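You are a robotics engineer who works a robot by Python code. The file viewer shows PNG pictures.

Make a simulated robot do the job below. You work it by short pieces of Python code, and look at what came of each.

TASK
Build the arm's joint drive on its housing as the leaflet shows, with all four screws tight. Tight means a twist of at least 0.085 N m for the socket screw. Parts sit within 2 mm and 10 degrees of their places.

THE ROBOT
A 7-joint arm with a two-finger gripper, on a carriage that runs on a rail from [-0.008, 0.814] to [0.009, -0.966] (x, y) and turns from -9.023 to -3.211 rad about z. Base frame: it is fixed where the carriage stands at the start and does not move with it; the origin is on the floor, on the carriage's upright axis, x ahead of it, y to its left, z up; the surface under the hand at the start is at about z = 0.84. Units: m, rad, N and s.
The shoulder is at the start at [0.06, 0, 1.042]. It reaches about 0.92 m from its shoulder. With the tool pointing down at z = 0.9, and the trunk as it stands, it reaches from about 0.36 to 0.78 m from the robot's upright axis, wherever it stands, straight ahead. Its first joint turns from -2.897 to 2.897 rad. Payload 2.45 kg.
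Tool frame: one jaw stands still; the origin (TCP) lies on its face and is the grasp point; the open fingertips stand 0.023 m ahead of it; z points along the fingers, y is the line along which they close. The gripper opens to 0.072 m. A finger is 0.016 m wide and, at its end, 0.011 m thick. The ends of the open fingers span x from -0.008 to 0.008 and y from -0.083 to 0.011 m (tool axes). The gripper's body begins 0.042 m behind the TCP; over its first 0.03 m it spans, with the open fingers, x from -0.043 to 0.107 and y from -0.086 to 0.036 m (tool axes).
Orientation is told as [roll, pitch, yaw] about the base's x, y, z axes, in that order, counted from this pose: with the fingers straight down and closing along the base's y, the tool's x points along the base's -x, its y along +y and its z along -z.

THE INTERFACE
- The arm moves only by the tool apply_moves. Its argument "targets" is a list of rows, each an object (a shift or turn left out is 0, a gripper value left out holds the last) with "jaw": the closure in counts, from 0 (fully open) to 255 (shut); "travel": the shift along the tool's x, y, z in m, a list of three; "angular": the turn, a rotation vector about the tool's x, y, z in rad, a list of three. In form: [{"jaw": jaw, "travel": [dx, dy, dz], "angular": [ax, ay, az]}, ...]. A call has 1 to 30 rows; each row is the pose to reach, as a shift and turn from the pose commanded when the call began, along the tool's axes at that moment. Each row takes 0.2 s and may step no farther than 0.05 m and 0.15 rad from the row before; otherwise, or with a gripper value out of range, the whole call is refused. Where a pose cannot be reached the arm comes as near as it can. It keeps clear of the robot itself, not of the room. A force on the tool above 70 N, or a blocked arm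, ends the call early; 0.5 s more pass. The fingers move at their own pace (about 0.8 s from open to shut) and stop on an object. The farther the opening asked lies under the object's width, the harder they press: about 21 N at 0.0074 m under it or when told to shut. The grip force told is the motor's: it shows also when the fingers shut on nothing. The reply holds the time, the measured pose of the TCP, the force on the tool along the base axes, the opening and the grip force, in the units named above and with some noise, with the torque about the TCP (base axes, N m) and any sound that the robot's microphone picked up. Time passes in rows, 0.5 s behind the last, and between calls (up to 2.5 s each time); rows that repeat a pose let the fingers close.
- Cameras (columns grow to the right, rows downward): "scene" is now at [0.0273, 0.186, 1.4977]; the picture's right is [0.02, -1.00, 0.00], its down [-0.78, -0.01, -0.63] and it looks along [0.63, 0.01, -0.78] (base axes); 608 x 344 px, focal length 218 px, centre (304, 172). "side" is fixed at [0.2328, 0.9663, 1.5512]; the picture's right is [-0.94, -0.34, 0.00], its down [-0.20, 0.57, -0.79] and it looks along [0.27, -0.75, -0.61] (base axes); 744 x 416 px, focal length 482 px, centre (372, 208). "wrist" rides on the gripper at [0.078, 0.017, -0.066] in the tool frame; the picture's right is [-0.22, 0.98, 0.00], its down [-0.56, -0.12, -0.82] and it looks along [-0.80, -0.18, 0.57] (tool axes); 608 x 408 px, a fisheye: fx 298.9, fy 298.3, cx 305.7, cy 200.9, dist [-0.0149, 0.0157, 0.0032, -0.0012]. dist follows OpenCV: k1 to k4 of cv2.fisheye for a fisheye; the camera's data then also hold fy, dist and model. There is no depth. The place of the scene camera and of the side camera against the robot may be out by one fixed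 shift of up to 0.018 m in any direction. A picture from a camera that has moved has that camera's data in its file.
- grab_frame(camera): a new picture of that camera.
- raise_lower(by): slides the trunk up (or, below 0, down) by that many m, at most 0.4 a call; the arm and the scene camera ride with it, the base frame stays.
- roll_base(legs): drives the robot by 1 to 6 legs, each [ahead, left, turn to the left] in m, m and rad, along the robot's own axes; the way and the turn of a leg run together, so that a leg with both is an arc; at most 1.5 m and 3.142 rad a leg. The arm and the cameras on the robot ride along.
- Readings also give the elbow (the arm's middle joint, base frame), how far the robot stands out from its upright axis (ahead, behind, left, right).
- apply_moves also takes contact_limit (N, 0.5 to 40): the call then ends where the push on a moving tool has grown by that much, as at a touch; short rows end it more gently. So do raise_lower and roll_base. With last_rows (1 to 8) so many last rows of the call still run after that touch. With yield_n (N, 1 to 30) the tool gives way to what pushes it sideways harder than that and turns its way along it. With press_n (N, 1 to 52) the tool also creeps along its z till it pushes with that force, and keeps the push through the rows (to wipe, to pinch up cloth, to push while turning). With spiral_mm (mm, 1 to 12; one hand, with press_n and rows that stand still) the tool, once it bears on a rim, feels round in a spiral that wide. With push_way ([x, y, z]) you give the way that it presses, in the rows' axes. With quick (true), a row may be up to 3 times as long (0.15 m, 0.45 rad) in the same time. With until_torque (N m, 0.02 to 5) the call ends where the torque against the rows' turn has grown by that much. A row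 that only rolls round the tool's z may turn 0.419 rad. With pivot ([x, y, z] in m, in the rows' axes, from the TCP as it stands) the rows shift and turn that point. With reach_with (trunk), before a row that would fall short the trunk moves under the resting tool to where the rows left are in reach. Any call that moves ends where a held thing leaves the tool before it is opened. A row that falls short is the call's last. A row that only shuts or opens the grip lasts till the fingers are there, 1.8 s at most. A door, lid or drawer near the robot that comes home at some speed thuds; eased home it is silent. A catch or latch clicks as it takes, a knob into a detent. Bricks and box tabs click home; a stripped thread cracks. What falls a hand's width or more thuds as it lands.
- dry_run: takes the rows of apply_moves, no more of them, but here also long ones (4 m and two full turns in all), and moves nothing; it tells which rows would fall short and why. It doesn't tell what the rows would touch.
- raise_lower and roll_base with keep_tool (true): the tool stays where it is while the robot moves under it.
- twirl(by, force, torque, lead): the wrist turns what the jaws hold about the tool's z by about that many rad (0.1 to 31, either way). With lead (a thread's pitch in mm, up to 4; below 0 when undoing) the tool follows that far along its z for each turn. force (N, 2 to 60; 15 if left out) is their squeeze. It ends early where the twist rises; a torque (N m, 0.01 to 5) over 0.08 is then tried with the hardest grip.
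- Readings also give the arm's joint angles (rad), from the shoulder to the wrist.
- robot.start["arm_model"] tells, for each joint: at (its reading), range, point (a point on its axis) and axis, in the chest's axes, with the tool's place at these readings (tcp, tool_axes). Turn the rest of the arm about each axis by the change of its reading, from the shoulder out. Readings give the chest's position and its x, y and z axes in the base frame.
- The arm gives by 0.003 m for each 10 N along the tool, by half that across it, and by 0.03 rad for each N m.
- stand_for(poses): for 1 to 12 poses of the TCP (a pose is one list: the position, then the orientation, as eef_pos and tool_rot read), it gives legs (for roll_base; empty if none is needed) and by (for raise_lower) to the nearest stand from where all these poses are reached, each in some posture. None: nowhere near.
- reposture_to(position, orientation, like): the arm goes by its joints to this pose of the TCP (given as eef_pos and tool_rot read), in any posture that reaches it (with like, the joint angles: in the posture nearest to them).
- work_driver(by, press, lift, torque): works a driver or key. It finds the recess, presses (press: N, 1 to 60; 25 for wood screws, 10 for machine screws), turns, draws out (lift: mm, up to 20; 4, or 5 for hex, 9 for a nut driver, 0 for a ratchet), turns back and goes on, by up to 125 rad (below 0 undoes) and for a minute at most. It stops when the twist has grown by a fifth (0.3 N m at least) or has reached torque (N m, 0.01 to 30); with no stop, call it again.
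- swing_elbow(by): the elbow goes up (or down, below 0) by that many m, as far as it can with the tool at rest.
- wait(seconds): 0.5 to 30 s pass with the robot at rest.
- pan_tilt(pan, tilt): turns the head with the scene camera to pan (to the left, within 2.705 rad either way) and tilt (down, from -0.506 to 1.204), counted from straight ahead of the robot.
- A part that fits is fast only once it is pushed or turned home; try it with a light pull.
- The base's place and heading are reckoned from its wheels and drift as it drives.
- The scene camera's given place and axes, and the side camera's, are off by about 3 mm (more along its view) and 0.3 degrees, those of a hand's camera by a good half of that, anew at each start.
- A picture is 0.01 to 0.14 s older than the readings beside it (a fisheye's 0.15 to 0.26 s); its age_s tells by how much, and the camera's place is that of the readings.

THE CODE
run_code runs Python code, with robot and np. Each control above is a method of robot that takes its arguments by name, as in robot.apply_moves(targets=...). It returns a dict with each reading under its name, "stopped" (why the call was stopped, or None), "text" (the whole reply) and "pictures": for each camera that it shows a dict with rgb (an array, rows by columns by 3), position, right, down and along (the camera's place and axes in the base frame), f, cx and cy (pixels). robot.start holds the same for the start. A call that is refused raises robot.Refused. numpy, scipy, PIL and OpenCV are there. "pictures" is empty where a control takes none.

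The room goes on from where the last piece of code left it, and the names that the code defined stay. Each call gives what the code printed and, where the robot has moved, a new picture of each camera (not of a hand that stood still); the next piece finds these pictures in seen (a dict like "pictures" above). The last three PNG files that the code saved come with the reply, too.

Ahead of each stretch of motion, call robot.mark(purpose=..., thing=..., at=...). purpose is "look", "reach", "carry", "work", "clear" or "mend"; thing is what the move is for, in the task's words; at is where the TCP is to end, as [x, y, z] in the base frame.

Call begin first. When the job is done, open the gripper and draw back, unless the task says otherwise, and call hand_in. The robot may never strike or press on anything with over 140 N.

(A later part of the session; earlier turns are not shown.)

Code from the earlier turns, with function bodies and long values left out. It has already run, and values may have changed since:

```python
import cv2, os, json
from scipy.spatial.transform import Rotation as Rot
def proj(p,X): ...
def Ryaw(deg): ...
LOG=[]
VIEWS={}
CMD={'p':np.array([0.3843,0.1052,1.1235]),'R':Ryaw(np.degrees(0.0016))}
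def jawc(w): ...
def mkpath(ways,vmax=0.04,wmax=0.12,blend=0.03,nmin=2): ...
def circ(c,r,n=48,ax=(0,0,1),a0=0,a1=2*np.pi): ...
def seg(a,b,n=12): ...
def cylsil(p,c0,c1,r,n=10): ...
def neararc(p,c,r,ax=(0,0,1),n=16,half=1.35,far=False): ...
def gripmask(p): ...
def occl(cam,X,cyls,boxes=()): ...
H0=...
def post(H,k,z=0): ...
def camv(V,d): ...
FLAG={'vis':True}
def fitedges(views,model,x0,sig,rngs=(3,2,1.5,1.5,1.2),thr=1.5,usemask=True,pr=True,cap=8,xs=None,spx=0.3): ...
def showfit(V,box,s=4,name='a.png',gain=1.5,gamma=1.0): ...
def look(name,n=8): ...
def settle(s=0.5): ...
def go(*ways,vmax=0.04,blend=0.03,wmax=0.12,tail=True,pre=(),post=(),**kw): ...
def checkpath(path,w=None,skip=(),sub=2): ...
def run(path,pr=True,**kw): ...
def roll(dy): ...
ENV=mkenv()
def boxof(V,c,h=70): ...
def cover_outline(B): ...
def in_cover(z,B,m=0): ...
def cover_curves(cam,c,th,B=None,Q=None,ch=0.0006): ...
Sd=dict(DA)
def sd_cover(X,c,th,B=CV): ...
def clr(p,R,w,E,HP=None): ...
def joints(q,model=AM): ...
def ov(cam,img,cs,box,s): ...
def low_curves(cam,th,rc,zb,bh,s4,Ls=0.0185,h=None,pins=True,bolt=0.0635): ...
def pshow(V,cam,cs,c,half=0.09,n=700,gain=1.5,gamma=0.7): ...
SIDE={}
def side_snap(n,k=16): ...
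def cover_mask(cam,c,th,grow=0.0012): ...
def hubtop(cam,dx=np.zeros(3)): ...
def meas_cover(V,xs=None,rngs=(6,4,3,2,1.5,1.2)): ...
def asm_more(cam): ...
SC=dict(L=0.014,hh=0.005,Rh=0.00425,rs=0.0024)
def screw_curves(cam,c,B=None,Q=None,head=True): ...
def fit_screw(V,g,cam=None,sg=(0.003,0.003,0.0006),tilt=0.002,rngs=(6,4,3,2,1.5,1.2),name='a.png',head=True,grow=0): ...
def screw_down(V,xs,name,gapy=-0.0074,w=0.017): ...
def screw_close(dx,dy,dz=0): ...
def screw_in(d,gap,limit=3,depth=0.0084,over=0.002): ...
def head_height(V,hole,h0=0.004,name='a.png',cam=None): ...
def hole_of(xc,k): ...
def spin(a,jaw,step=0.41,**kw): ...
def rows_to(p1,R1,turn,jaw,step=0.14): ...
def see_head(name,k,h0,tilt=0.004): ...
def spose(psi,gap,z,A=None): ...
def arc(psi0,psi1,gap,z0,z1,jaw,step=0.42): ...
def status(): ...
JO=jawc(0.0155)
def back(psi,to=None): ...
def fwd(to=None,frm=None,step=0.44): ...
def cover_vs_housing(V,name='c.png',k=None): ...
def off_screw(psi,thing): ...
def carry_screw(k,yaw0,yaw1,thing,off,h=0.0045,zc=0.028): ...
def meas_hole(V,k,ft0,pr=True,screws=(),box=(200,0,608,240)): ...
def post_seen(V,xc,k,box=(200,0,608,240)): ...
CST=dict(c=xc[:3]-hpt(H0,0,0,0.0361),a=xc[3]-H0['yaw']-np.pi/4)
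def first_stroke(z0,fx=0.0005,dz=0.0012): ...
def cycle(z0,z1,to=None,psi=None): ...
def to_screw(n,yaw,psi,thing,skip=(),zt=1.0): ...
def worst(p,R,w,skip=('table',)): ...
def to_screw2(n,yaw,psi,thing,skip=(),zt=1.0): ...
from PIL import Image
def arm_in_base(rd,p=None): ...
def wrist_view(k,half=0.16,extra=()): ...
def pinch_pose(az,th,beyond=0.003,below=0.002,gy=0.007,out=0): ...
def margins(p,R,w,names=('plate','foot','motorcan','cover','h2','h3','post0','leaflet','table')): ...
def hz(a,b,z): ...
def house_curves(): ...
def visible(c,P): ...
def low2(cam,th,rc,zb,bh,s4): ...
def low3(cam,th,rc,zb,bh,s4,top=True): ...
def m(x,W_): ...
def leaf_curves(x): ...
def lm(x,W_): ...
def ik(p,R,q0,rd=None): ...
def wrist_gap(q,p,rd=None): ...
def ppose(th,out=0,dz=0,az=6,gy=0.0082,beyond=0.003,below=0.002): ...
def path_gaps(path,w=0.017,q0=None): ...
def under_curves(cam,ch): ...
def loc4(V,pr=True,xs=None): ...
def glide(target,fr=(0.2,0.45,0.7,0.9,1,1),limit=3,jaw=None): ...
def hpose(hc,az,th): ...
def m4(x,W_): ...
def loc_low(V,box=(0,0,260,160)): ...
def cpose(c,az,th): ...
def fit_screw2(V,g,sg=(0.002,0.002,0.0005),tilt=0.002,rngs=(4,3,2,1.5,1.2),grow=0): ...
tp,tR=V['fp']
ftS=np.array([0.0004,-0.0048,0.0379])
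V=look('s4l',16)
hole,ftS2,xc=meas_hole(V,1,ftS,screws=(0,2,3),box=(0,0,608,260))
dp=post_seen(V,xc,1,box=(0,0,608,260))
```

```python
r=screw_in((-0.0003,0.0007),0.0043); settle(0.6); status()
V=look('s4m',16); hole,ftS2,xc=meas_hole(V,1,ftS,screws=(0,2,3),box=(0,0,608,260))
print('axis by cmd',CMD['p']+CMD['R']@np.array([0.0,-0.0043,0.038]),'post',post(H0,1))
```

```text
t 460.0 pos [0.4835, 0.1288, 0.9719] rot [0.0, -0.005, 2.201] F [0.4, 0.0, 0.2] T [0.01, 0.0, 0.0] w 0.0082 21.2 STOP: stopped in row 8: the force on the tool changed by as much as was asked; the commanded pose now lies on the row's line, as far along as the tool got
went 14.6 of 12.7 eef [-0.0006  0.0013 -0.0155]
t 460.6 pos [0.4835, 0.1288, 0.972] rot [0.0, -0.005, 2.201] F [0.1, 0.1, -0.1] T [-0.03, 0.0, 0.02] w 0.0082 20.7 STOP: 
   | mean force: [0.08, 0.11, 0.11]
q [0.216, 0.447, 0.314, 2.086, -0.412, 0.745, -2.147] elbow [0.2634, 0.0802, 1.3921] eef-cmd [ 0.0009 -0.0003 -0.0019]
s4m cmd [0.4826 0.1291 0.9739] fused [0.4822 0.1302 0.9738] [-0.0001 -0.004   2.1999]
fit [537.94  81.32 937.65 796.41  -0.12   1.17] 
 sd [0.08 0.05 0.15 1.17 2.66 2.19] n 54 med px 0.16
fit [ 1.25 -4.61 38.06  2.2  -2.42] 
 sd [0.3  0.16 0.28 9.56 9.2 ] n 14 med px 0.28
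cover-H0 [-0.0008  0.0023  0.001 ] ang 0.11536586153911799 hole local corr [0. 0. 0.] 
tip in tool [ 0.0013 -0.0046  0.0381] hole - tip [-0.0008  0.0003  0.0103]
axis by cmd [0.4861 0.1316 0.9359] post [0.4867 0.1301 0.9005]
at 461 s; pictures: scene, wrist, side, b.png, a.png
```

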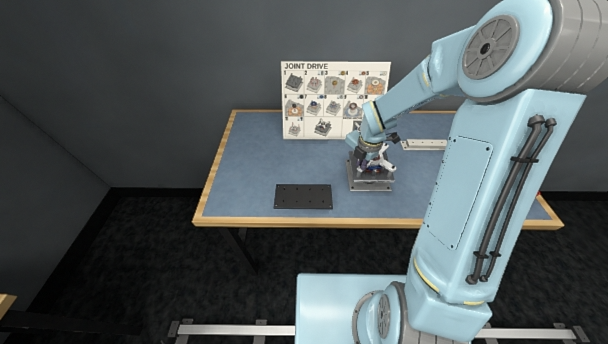

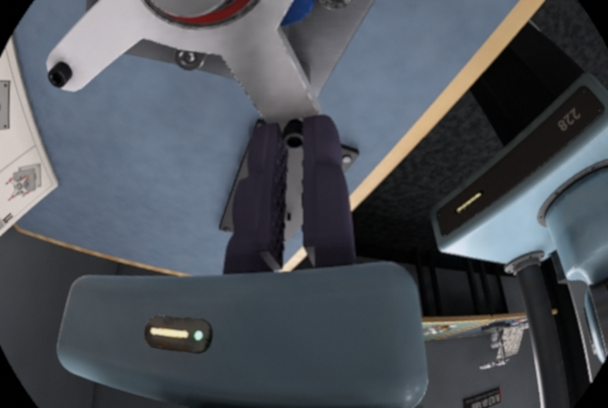

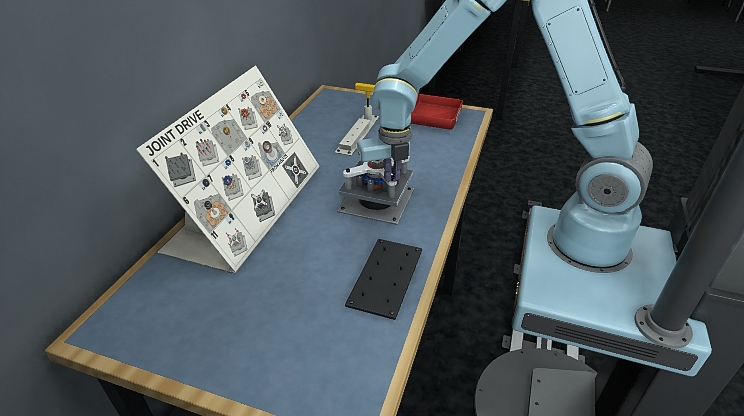

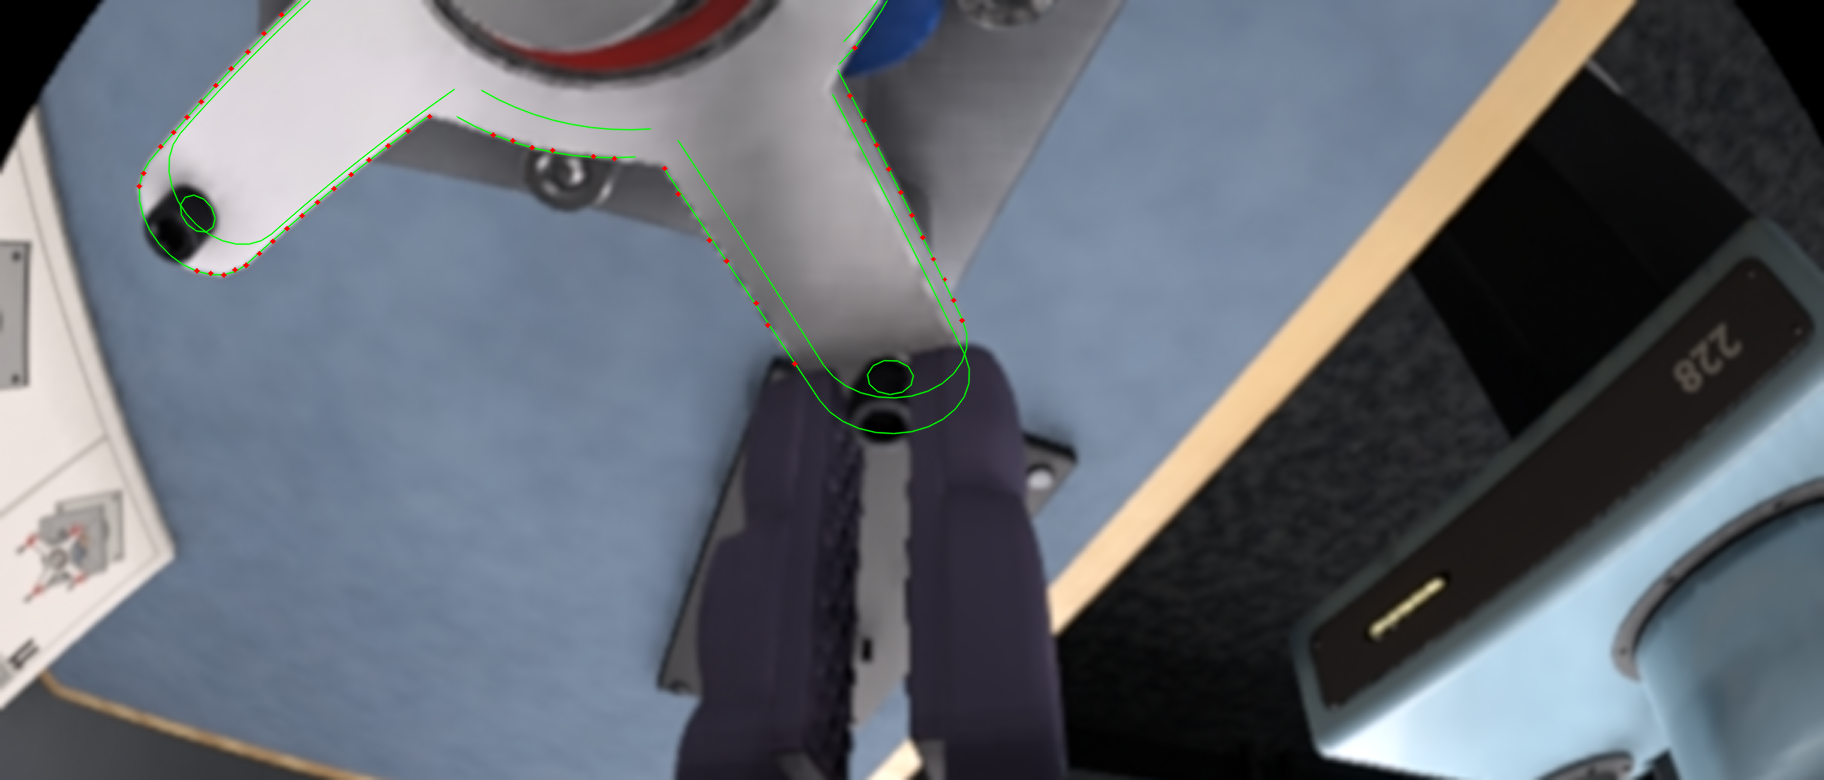

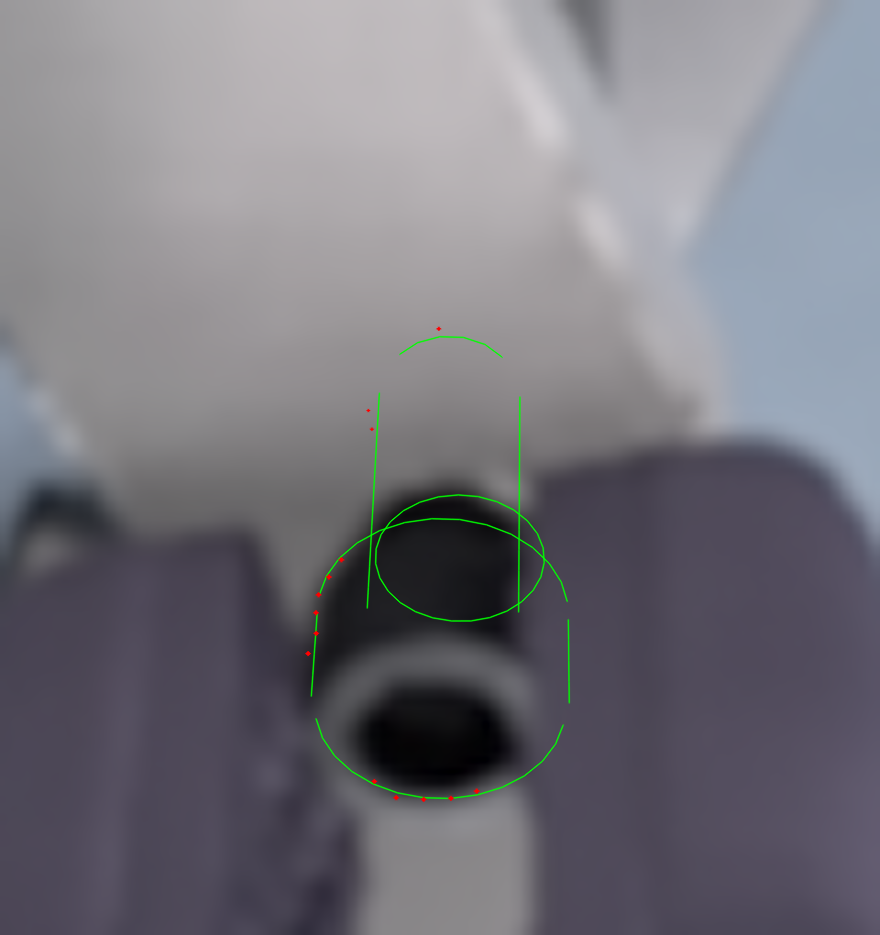

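```python
AXS=np.array([0.4862,0.1315,0.95]); PA=np.radians(126); PB=PA-4.3
robot.mark(purpose='work',thing='fourth screw',at=list(spose(PB,0,0.9712)[0]))
path=first_stroke(CMD['p'][2],fx=0.0); print(path[0][0],path[-1][0], checkpath(path,w=0.009,skip=('table','cover')))
r=run(path,quick=True); status()
p,R=CMD['p'].copy(),CMD['R'].copy()
r=run([(p+[0,0,z],R,255) for z in (0.0008,0.0016,0.0024,0.003)],contact_limit=4); status()
```

```text
path clearance (13.1, 'fix', 'post1', 10, array([0.49 , 0.129, 0.973]))
[0.482  0.1305 0.9735] [0.4899 0.1293 0.9727] 13.1
t 463.1 pos [0.492, 0.1268, 0.973] rot [-0.004, -0.006, -2.106] F [-1.2, -2.4, -1.2] T [-0.05, 0.01, 0.02] w 0.0082 20.7 STOP: 
q [-0.67, 0.597, -0.855, 2.059, 0.403, 0.911, 1.286] elbow [0.273, 0.2465, 1.3624] eef-cmd [ 0.0021 -0.0025  0.0003]
t 464.4 pos [0.492, 0.1268, 0.973] rot [-0.004, -0.006, -2.108] F [-0.9, 0.4, -0.7] T [-0.01, 0.01, -0.02] w 0.0082 20.5 STOP: stopped in row 4: the force on the tool changed by as much as was asked; the commanded pose now lies on the row's line, as far along as the tool got
q [-0.67, 0.597, -0.857, 2.059, 0.403, 0.911, 1.288] elbow [0.273, 0.2465, 1.3624] eef-cmd [ 0.0021 -0.0025 -0.0009]
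at 464 s; pictures: scene, wrist, side
```

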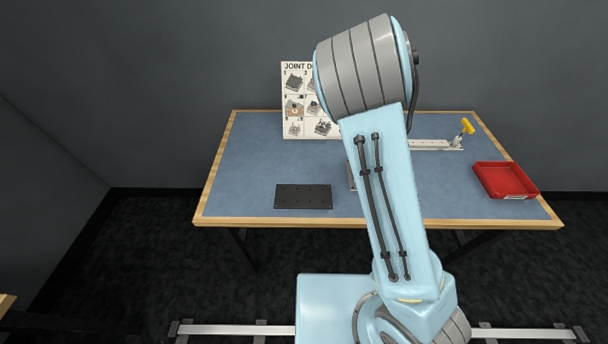

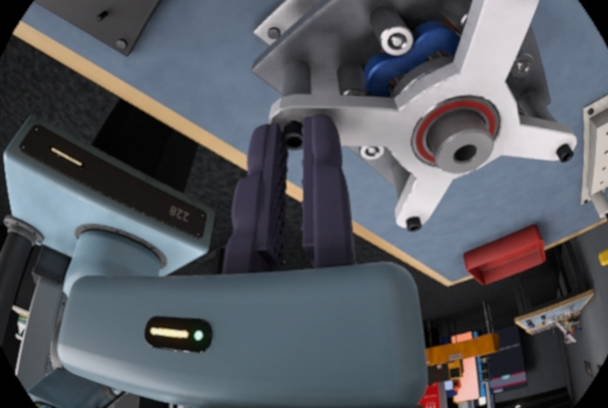

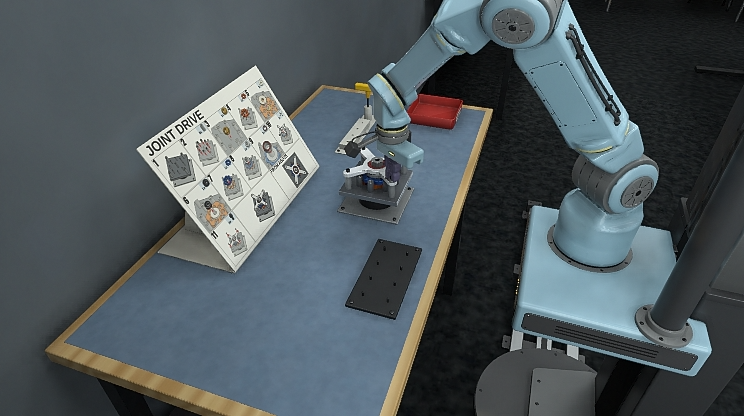

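```python
V,c,h=see_head('s4n',1,0.004)
```

```text
s4n cmd [0.4899 0.1293 0.9739] fused [0.49   0.1282 0.9736] [-0.0048 -0.0047 -2.1103]
fit [538.35  80.74 938.25 803.39  -1.51  -4.4   31.9   22.19   8.41  11.03   3.15] 
 sd [0.03 0.09 0.08 0.67 0.67 0.96 0.02 0.02 0.02 0.02 0.02] n 169 med px 0.19
head underside over cover 3.69 mm side [ 0.0002 -0.0002]
head underside in tool [ 0.0006 -0.0049  0.0236] cover [-0.0004  0.0017  0.0378] 0.5150101595978214
at 464 s; pictures: b.png, a.png
```

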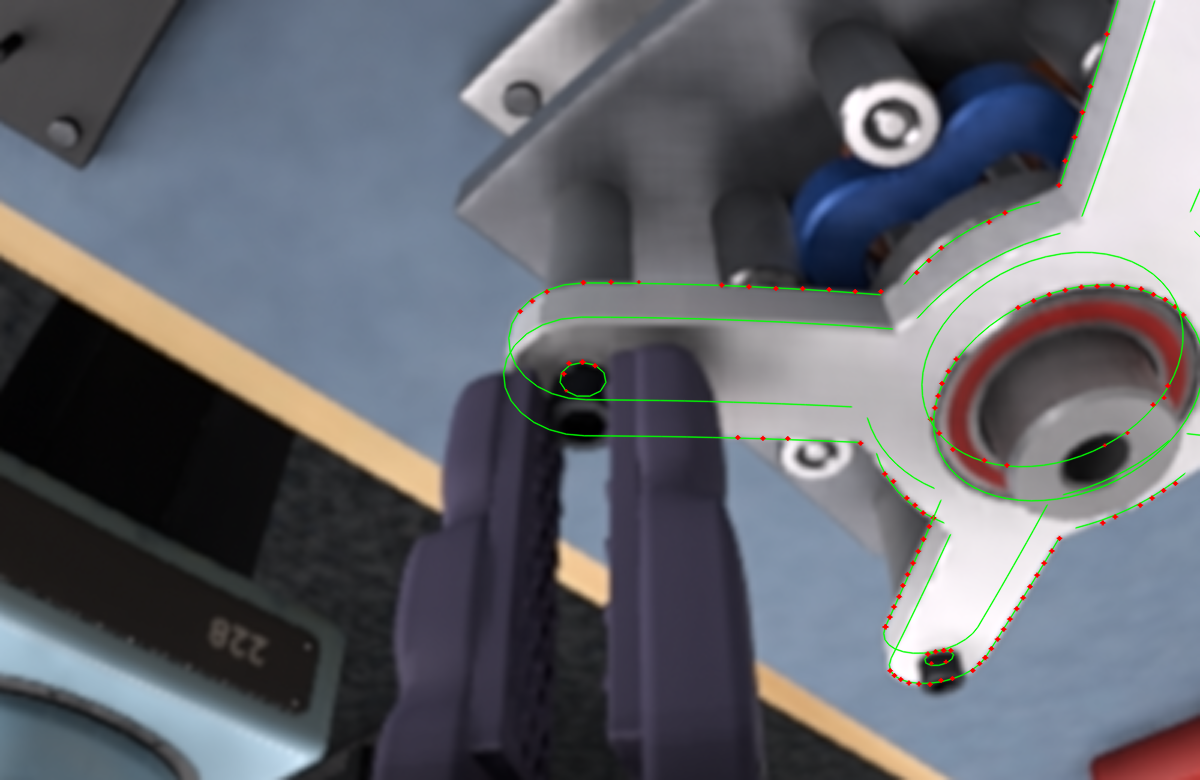

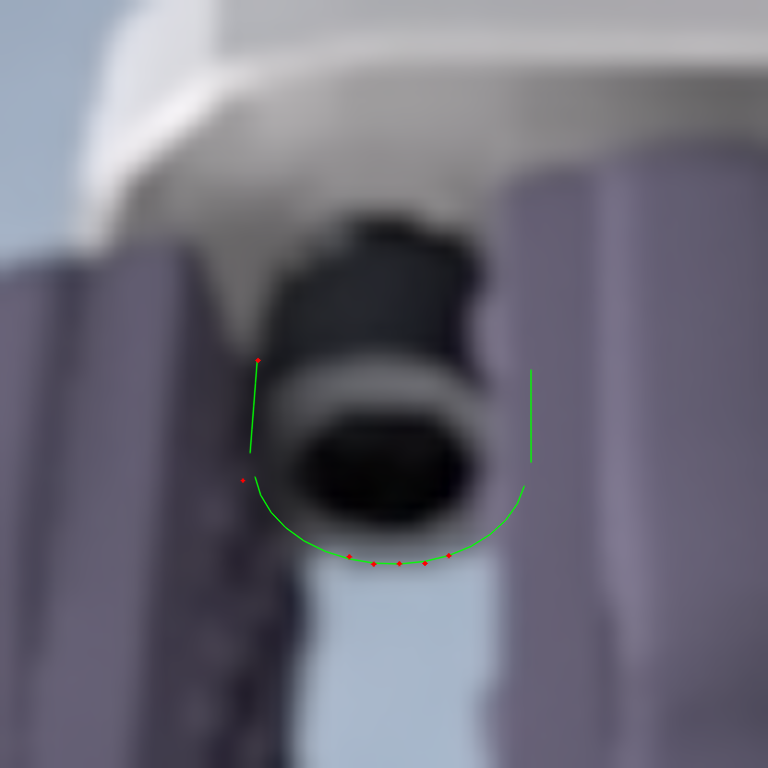

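```python
AXS=np.array([0.4861,0.1311,0.95])
for z0,z1,to in ((0.9732,0.9724,PB),(0.9725,0.9718,PB),(0.9720,0.9715,PB),(0.9718,0.9715,PB)):
    path=cycle(z0,z1,to=to)
    r=run(path,quick=True); status()
    if r['stopped']: break
settle(0.6)
V,c,h=see_head('s4o',1,0.001)
```

```text
t 470.4 pos [0.4918, 0.1277, 0.9723] rot [-0.005, 0.001, -2.111] F [-4.0, 0.1, 0.0] T [-0.02, 0.08, 0.01] w 0.0082 21.2 STOP: 
q [-0.667, 0.597, -0.852, 2.059, 0.412, 0.909, 1.286] elbow [0.2712, 0.2442, 1.3627] eef-cmd [ 0.002  -0.0012 -0.0001]
t 476.1 pos [0.4916, 0.129, 0.9704] rot [-0.004, 0.0, -2.107] F [-1.1, 2.5, 2.6] T [0.04, 0.04, 0.02] w 0.0082 21.2 STOP: 
q [-0.661, 0.597, -0.843, 2.059, 0.408, 0.904, 1.286] elbow [0.2724, 0.2441, 1.3612] eef-cmd [ 0.0018  0.0001 -0.0014]
t 482.4 pos [0.4916, 0.1293, 0.97] rot [-0.001, 0.007, -2.11] F [4.9, 3.2, 0.7] T [0.02, -0.07, 0.01] w 0.0088 20.6 STOP: 
q [-0.661, 0.59, -0.841, 2.066, 0.419, 0.892, 1.288] elbow [0.2725, 0.2453, 1.3658] eef-cmd [ 0.0018  0.0004 -0.0015]
t 488.4 pos [0.4915, 0.129, 0.9707] rot [-0.002, 0.0, -2.108] F [1.8, 2.2, 0.5] T [-0.01, -0.01, 0.0] w 0.0088 20.4 STOP: 
q [-0.667, 0.593, -0.846, 2.063, 0.412, 0.897, 1.288] elbow [0.2749, 0.2447, 1.3646] eef-cmd [ 0.0017  0.0001 -0.0008]
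t 489.0 pos [0.4915, 0.129, 0.9707] rot [-0.002, 0.0, -2.106] F [3.1, 1.5, -0.9] T [0.03, -0.03, -0.03] w 0.0088 21.5 STOP: 
   | mean force: [2.07, 1.84, -0.24]
s4o cmd [0.4898 0.1289 0.9715] fused [0.4902 0.1292 0.9719] [-0.0002  0.001  -2.1076]
fit [537.67  80.86 937.94 801.88  -0.41  -3.52  31.9   22.2    8.42  11.03   3.15] 
 sd [0.03 0.1  0.09 0.68 0.65 0.99 0.02 0.02 0.02 0.02 0.02] n 162 med px 0.17
head underside over cover 0.64 mm side [ 0.0003 -0.0004]
head underside in tool [-0.0007 -0.005   0.0251] cover [-0.001   0.0019  0.0374] 0.42880533166837864
at 489 s; pictures: scene, wrist, side, b.png, a.png
```

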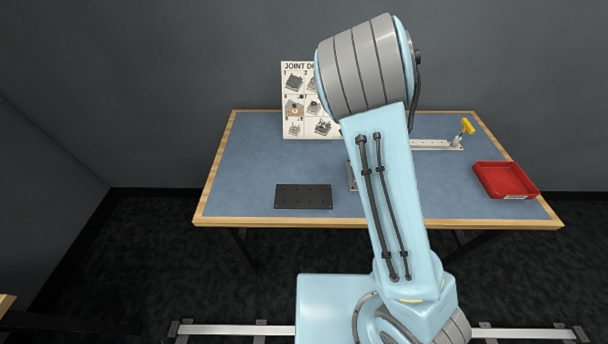

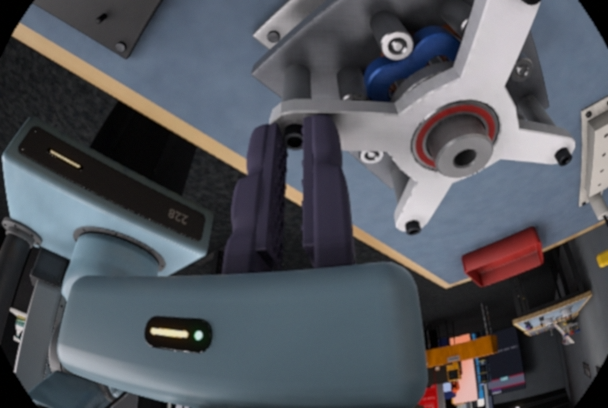

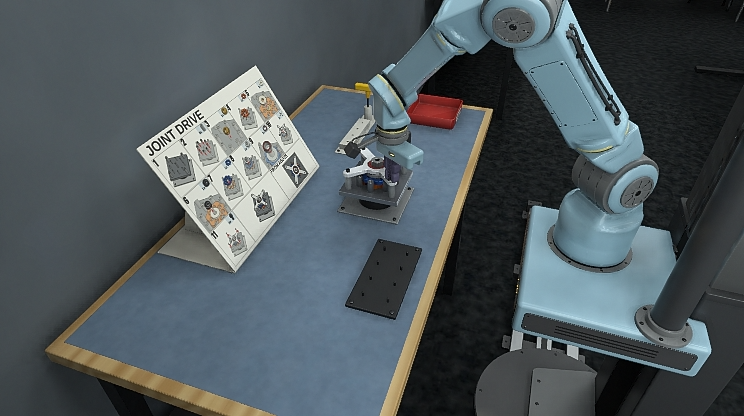

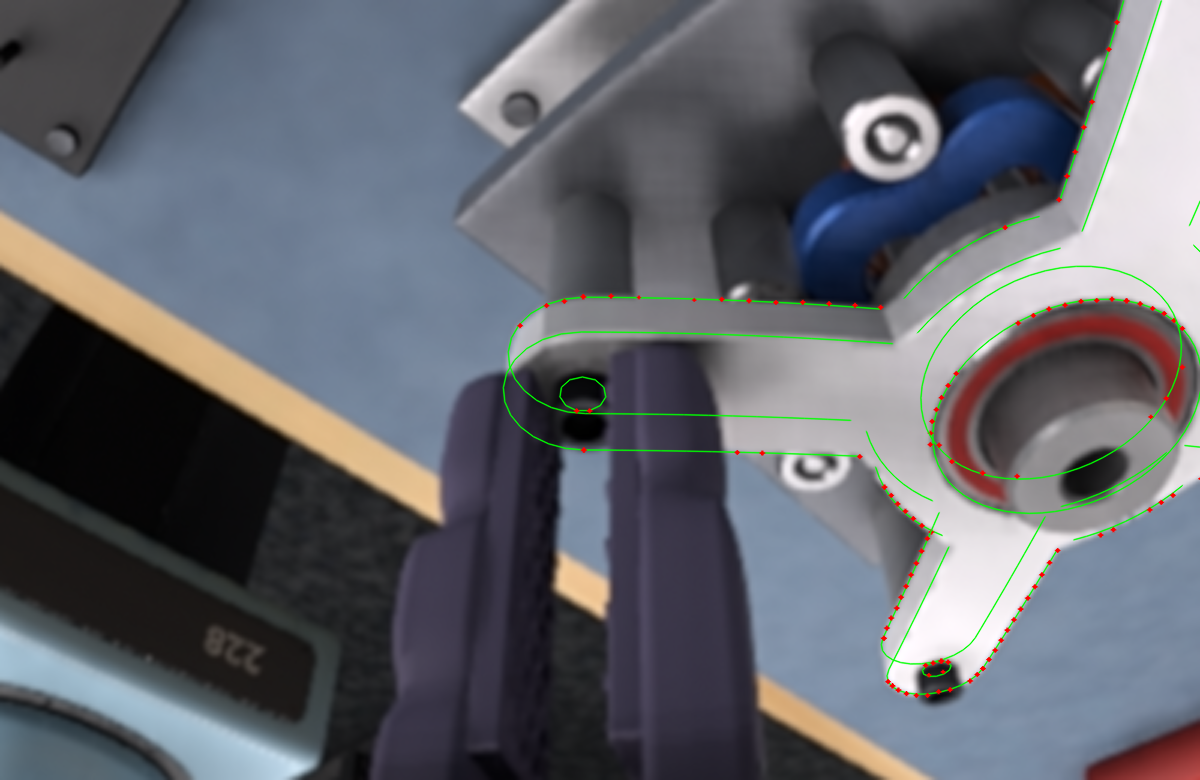

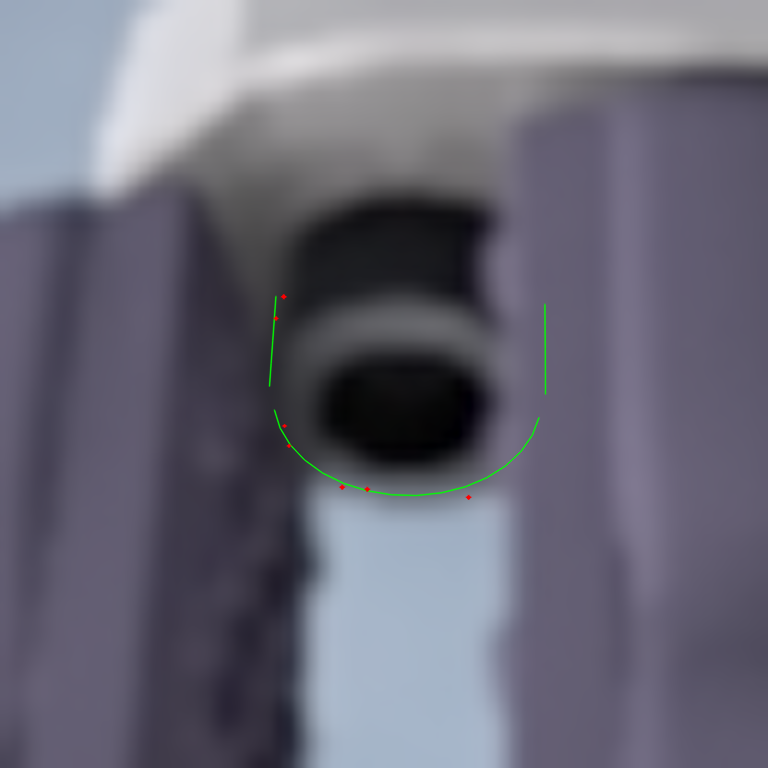

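```python
path=cycle(0.9716,0.9713); n=12
r=run(path[:-11],quick=True)
r=run(path[-11:],quick=True,until_torque=0.08); status(); settle(0.6); print(LOG[-1]['ft_torque'])
V,c,h=see_head('s4p',1,0.0003)
```

```text
t 493.0 pos [0.4842, 0.1292, 0.9716] rot [0.003, -0.004, 2.196] F [-1.3, -0.7, 3.2] T [-0.01, 0.02, 0.0] w 0.0088 20.9 STOP: 
t 495.4 pos [0.4912, 0.1274, 0.9704] rot [-0.002, -0.001, -2.098] F [0.5, 1.0, 5.3] T [0.01, 0.02, 0.02] w 0.0083 20.6 STOP: 
q [-0.668, 0.597, -0.852, 2.061, 0.41, 0.902, 1.276] elbow [0.2725, 0.2446, 1.3621] eef-cmd [ 0.0014 -0.0015 -0.0009]
t 496.0 pos [0.4911, 0.1274, 0.9704] rot [-0.002, -0.001, -2.099] F [0.9, 0.4, 5.1] T [0.05, 0.02, 0.01] w 0.0083 20.9 STOP: 
   | mean force: [0.41, 0.55, 5.13]
[0.05, 0.02, 0.01]
s4p cmd [0.4898 0.1289 0.9713] fused [0.4899 0.1289 0.972 ] [-0.0023 -0.0003 -2.1011]
fit [537.66  80.62 938.05 800.15  -1.06  -3.46  31.9   22.2    8.41  11.03   3.15] 
 sd [0.03 0.1  0.09 0.69 0.7  0.99 0.02 0.02 0.02 0.02 0.02] n 167 med px 0.2
head underside over cover -0.10 mm side [ 0.0002 -0.0003]
head underside in tool [-0.0002 -0.0048  0.0259] cover [-0.001   0.0016  0.0376] 0.3294077115712284
at 496 s; pictures: scene, wrist, side, b.png, a.png
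```

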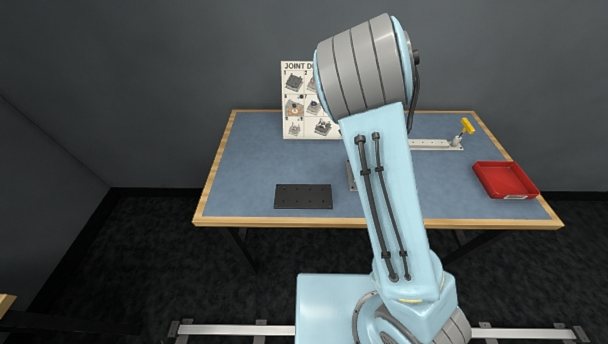

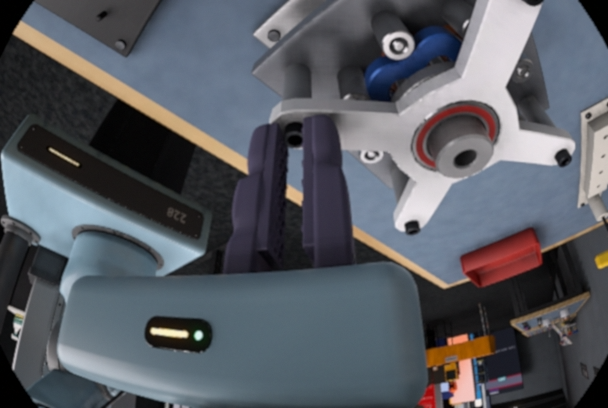

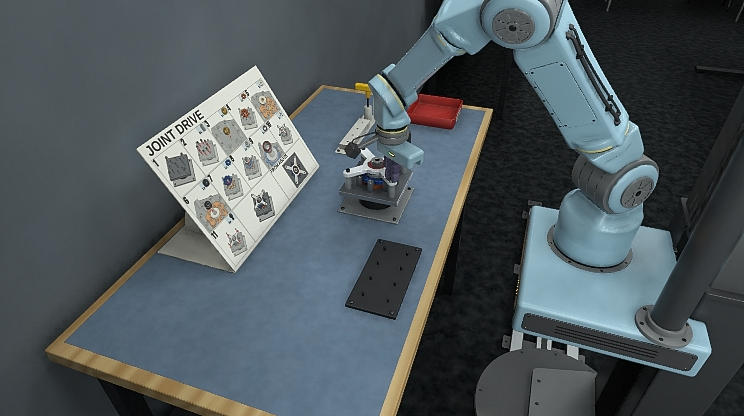

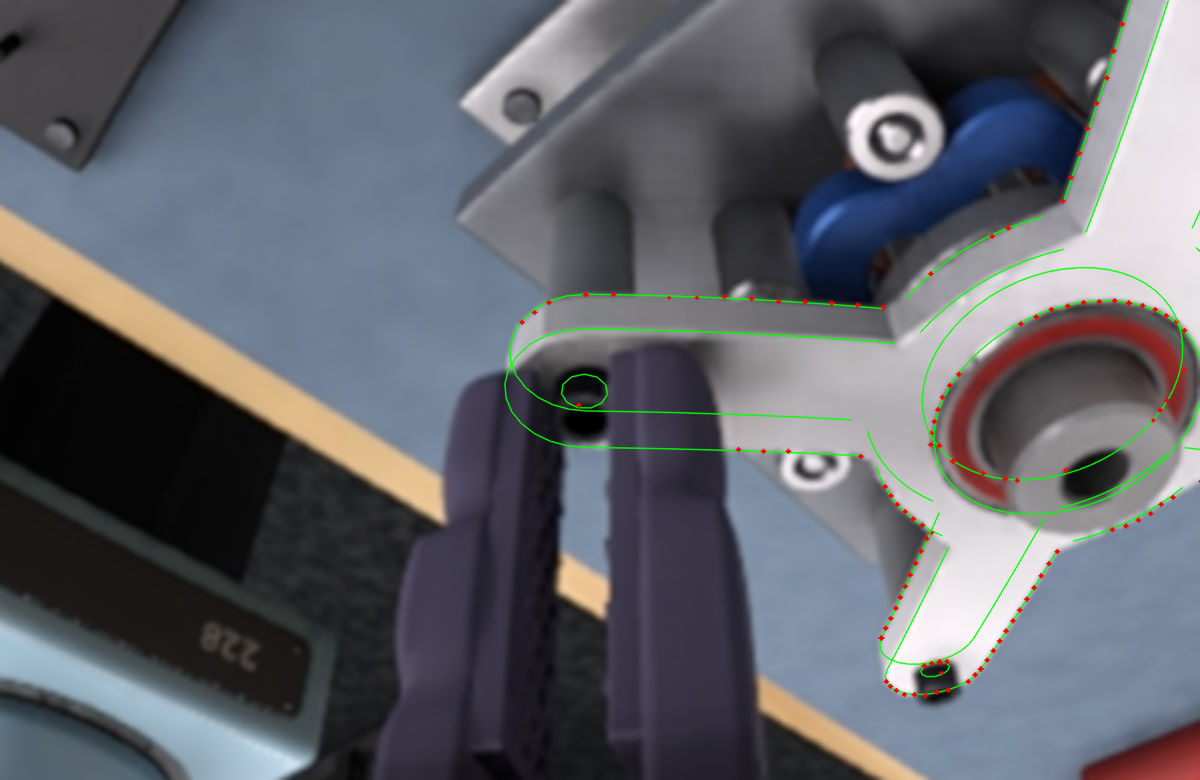

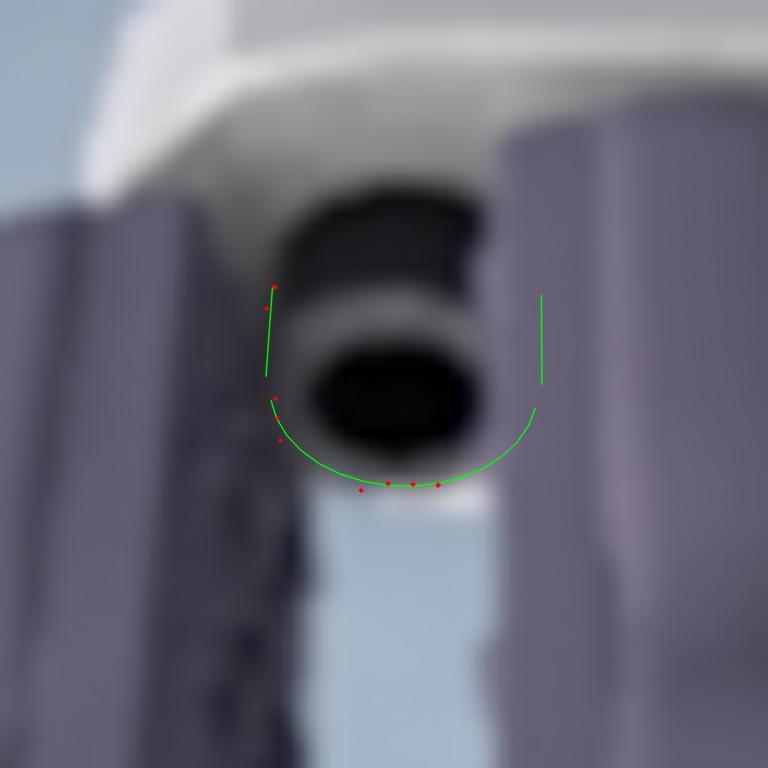

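```python
AX4=AXS.copy()
poses=[[0.703,-0.301,0.95,0,0,0.087],[0.703,-0.301,1.03,0,0,0.087],[0.59,0.131,1.05,0,0,2.4],[0.487,0.13,1.05,0,0,2.4]]
print(robot.stand_for(poses=poses)['text'])
for by in (-0.06,-0.11,-0.16):
    print(by,[round(np.linalg.norm(np.array(p[:3])+[0,0,0.1816]-[0.062,by,1.0427]),3) for p in poses])
```

```text
legs: [[0.001, -0.2183, 0.0]]
by: 0.0
-0.06 [np.float64(0.691), np.float64(0.705), np.float64(0.592), np.float64(0.502)]
-0.11 [np.float64(0.675), np.float64(0.69), np.float64(0.61), np.float64(0.523)]
-0.16 [np.float64(0.662), np.float64(0.678), np.float64(0.632), np.float64(0.548)]
at 496 s; pictures: scene, wrist, side
```

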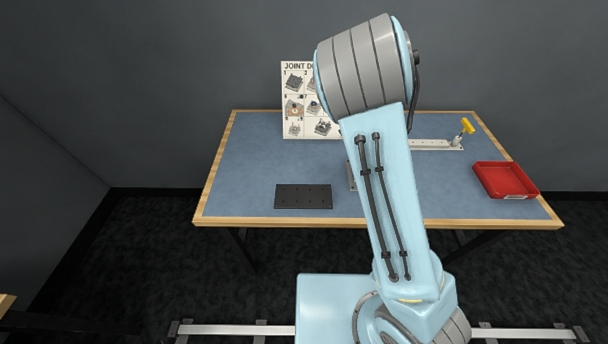

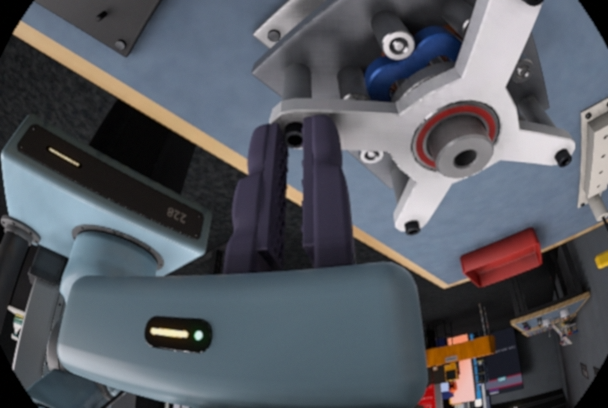

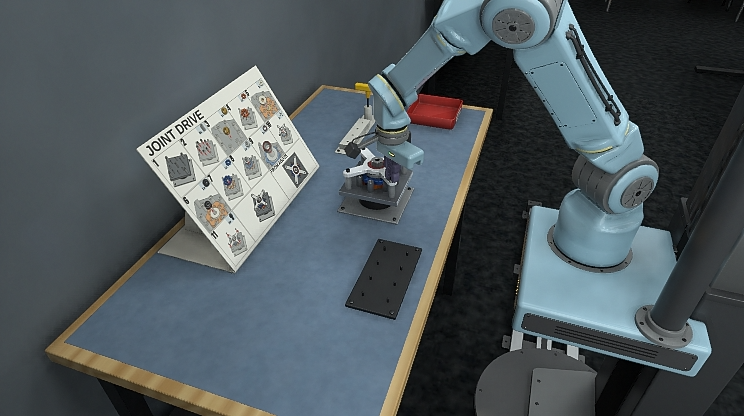

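```python
ENV['h4']=(lambda c: (lambda P: np.maximum(np.linalg.norm(P[:,:2]-c,axis=1)-0.0045,np.abs(P[:,2]-0.949)-0.004)))(post(H0,1)[:2].copy())
pre=off_screw(PB,'fourth screw'); run(pre)
p0=CMD['p'].copy(); y0=np.degrees(PB); JK=jawc(0.036)
ways=[(p0+[0,0,0.028],Ryaw(y0+8),JO),(np.array([0.56,0.06,1.012]),Ryaw(-65),JK),(np.array([0.64,-0.02,1.012]),Ryaw(-20),JK)]
path=mkpath(ways,vmax=0.04,blend=0.015,wmax=0.145); c=checkpath(path,skip=('table','h4')); print(len(path)); assert c>5
robot.mark(purpose='reach',thing='hex key',at=[0.703,-0.301,0.952])
r=go(*ways,blend=0.015,wmax=0.145)
r=roll(-0.218); settle(0.8); status()
V=look('key0',16); side_snap('key0')
```

```text
t 497.4 pos [0.4943, 0.1277, 0.9725] rot [-0.002, -0.001, -2.099] F [0.2, 0.1, -0.4] T [-0.01, -0.02, -0.01] w 0.0151 0.1 STOP: 
path clearance (10.8, 'mov', 'cover', 0, array([0.492, 0.127, 0.979]))
14
t 500.9 pos [0.641, -0.0211, 1.0085] rot [-0.002, 0.004, -0.353] F [-1.3, 0.5, -0.7] T [0.0, 0.04, 0.01] w 0.0359 0.1 STOP: 
t 502.9 pos [0.6425, -0.2373, 1.0094] rot [-0.001, 0.002, -0.353] F [0.0, 0.4, -0.2] T [-0.01, 0.02, 0.0] w 0.0359 0.1 STOP: 
moved [ 0.0014 -0.2172  0.    ] [-0.0006, -0.1053, 0.009] [1.0, 0.0042, 0.0]
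t 503.7 pos [0.6426, -0.2372, 1.0095] rot [-0.001, 0.002, -0.353] F [-0.1, 0.2, 0.8] T [0.0, -0.01, 0.03] w 0.0359 0.1 STOP: 
   | mean force: [0.27, 0.04, -0.28]
q [0.049, 0.744, -0.314, 1.368, -0.11, 1.258, -0.393] elbow [0.3634, -0.128, 1.3179] eef-cmd [ 0.0012 -0.     -0.0025]
key0 cmd [ 0.6414 -0.2372  1.012 ] fused [ 0.6414 -0.2372  1.012 ] [-0.0014  0.0019 -0.3546]
at 504 s; pictures: scene, wrist, side
```

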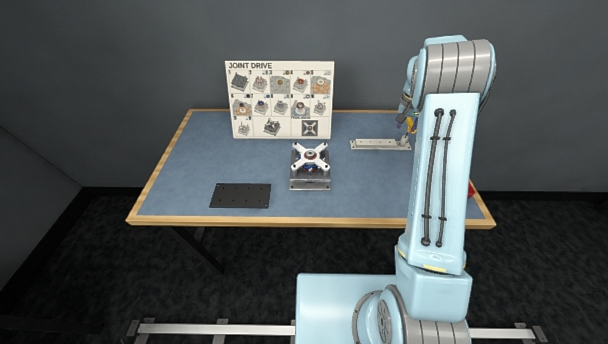

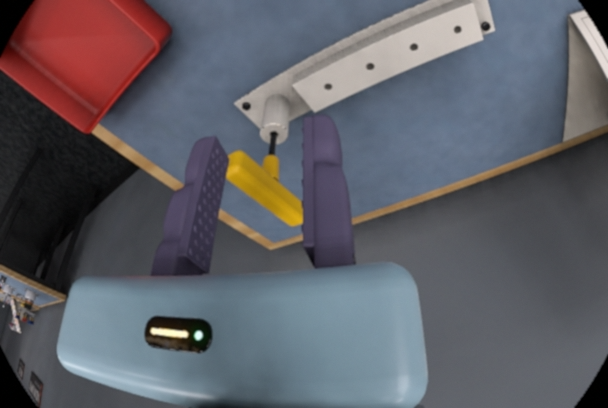

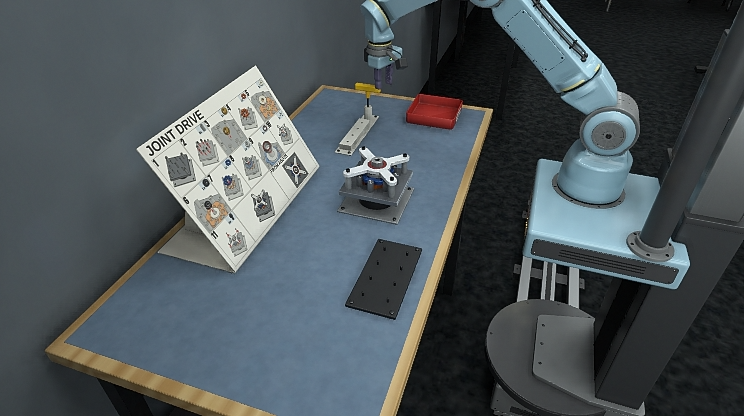

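```python
V=VIEWS['key0']
im=cv2.resize(V['f32'].astype(np.float32)[80:240,210:330],None,fx=7,fy=7,interpolation=cv2.INTER_CUBIC); im=np.clip(255*(np.clip(im*1.2,0,255)/255)**0.8,0,255).astype(np.uint8); Image.fromarray(im).save('a.png')
Image.fromarray(pshow(SIDE['key0'],Sd,[],[0.703,-0.311,0.915],half=0.07,n=700,gain=1.2,gamma=0.8)).save('b.png')
for k,W_ in VIEWS.items():
    uv=proj(W_,[0.703,-0.311,0.93])[0]; d=np.linalg.norm(W_['position']-[0.703,-0.311,0.93])
    if 10<uv[0]<598 and 10<uv[1]<398 and d<0.3 and (np.array([0.703,-0.311,0.93])-W_['position'])@W_['along']>0: print(k,uv.round(),round(d,3),gripmask(dict(rgb=W_['rgb']))[int(uv[1]),int(uv[0])])
```

```text
b0 [499.  52.] 0.219 0
b1 [576. 235.] 0.066 0
s3a [365. 337.] 0.181 1
s3b [364. 358.] 0.179 1
s3c [366. 356.] 0.179 1
key0 [268. 171.] 0.228 0
at 504 s; pictures: a.png, b.png
```

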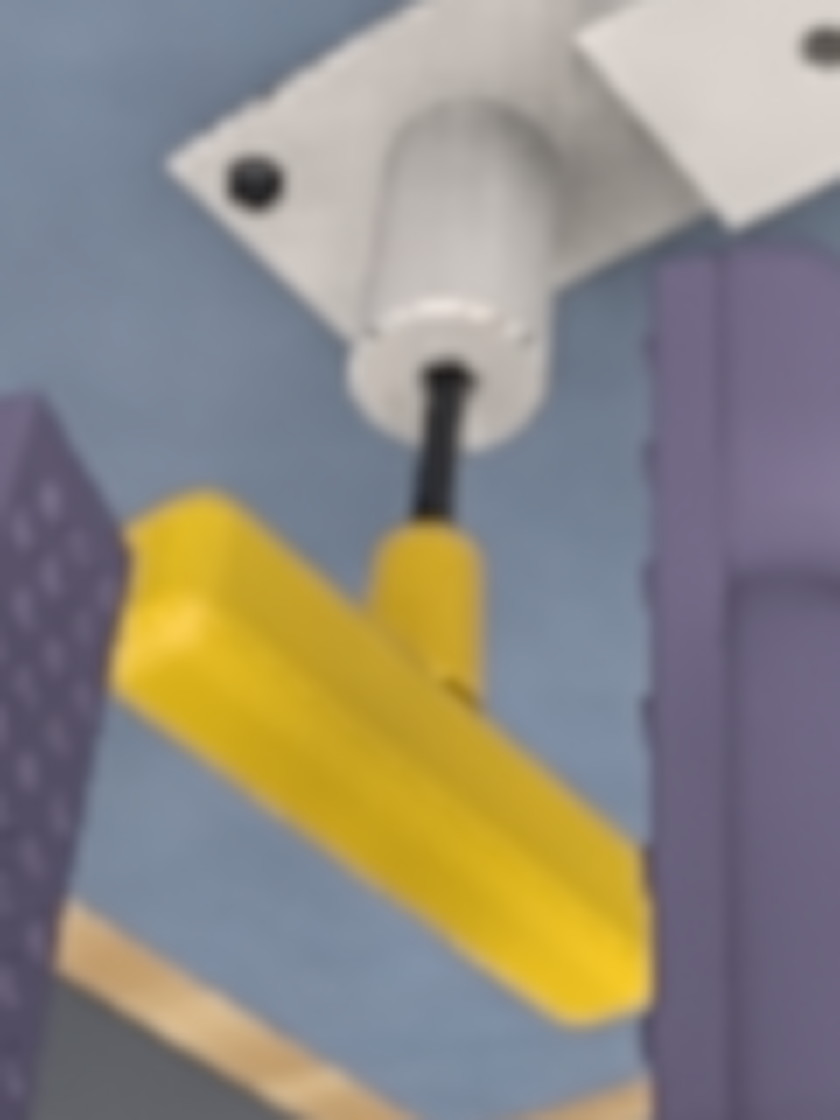

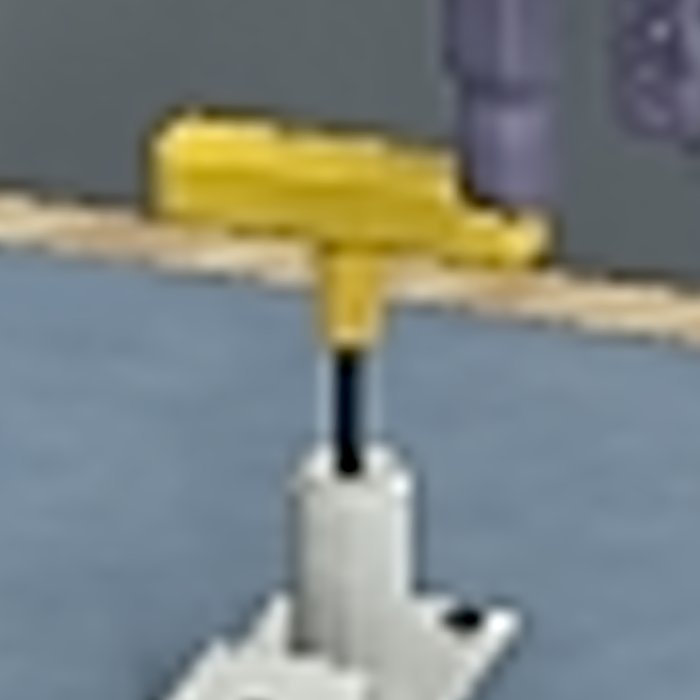

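```python
from scipy.spatial import ConvexHull
KY=dict(a=0.039,b=0.008,c=0.010,r=0.003,rn=0.006,ln=0.0335,rs=0.0022)
def rbox_sil(cam,c,Q,a,b,cc,r,n=72):
    # silhouette of a rounded box: points on tangent planes through the camera
    o=Q.T@(cam['position']-c); core=np.array([[sx*(a-r),sy*(b-r),sz*(cc-r)] for sx in (1,-1) for sy in (1,-1) for sz in (1,-1)])
    w=-o/np.linalg.norm(o); e1=np.cross(w,[0,0,1.0]); e1/=np.linalg.norm(e1); e2=np.cross(w,e1); d=core-o; uv=np.c_[d@e1,d@e2]/(d@w)[:,None]
    hv=ConvexHull(uv).vertices; out=[]
    for i in range(len(hv)):
        A_,B_=core[hv[i]],core[hv[(i+1)%len(hv)]]; nn=np.cross(A_-o,B_-o); nn/=np.linalg.norm(nn)
        if nn@A_<0: nn=-nn
        out.append((tuple(sorted((hv[i],hv[(i+1)%len(hv)]))),A_+r*nn,B_+r*nn))
    out.sort(key=lambda t:t[0])
    return [c+seg(A_,B_,40 if abs(k[0]-k[1])==4 else 8)@Q.T for k,A_,B_ in out]
def key_curves(cam,c,Q,K=None,shaft=(0.036,0.058),hide=()):
    K=K or KY; cs=[]; ax=-Q[:,2]; vis=FLAG['vis']
    cm={'position':Q.T@(cam['position']-c)}; L=lambda q:(q-c)@Q; box=[(np.zeros(3),[K['a']+0.001,K['b']+0.001,K['c']+0.001],0)]; neck=[(0,0,-K['ln']-0.001,-K['c'],K['rn']+0.001)]
    for q in rbox_sil(cam,c,Q,K['a'],K['b'],K['c'],K['r']):
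        l=L(q); cs.append((q,'abs',~((np.abs(l[:,0])<0.016)&(l[:,2]<0))))
    for q in cylsil(cam,c+ax*(K['c']+0.002),c+ax*(K['ln']-0.002),K['rn'],10)+[neararc(cam,c+ax*(K['ln']-0.0004),K['rn']-0.0003,ax=ax,n=10,half=1.2)]:
        cs.append((q,'abs',occl(cm,L(q),[],box) if vis else None))
    for q in cylsil(cam,c+ax*shaft[0],c+ax*shaft[1],K['rs'],16): cs.append((q,'abs',occl(cm,L(q),neck,box) if vis else None))
    return cs
def Qk(x): return Rot.from_rotvec([x[1],x[2],0]).as_matrix()@Rot.from_euler('z',x[0]).as_matrix()
Wk=dict(VIEWS['key0']); Wk.pop('sm',None); Wk['gm']=gripmask(dict(rgb=Wk['rgb']))
Wsd=dict(Sd); Wsd['f32']=SIDE['s4f']['f32']; Wsd['rgb']=SIDE['s4f']['rgb']; Wsd.pop('sm',None)
def mk(x,W_):
    K=dict(KY,a=x[6],b=x[7],c=x[8],rn=x[9],ln=x[10],rs=x[11]); cam=W_
    if W_ is Wsd: cam=camv(W_,np.r_[x[16:19],0,0,0])
    cs=key_curves(cam,x[:3],Qk(x[3:6]),K); st=np.array([x[12],x[13],x[14]])
    for q in cylsil(cam,st-[0,0,0.002],st-[0,0,0.025],x[15],10)+[neararc(cam,st-[0,0,0.0004],x[15]-0.0002,far=True,half=1.4,n=14)]: cs.append((q,'abs',None))
    return cam,cs
x0=np.array([0.703,-0.311,0.9485,0.085,0,0,0.039,0.008,0.010,0.006,0.0335,0.0022,0.703,-0.311,0.887,0.011,0,0,0])
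sg=np.array([0.003,0.003,0.002,0.05,0.02,0.02,0.002,0.001,0.001,0.001,0.002,0.0005,0.003,0.003,0.002,0.001,0.0012,0.0012,0.0012])
xk=fitedges([Wk,Wsd],mk,x0,sg,rngs=(6,4,3,2,1.5,1.2),thr=1.5,cap=10)
showfit(Wk,(210,80,330,240),s=7,name='a.png',gain=1.2,gamma=0.8); showfit(Wsd,(345,70,395,130),s=14,name='b.png',gain=1.2,gamma=0.8)
```

```text
fit [ 703.61 -310.52  948.73    4.28    1.76    1.04   38.79    6.38   10.19    6.44   30.71    2.33  702.99 -309.94  888.52   12.11    0.34    0.19    0.08] 
 sd [0.54 0.51 0.57 5.3  4.63 5.38 0.21 0.18 0.2  0.12 0.27 0.05 0.56 0.5  0.8  0.09 0.46 1.07 0.51] n 309 med px 0.13
at 504 s; pictures: a.png, b.png
```

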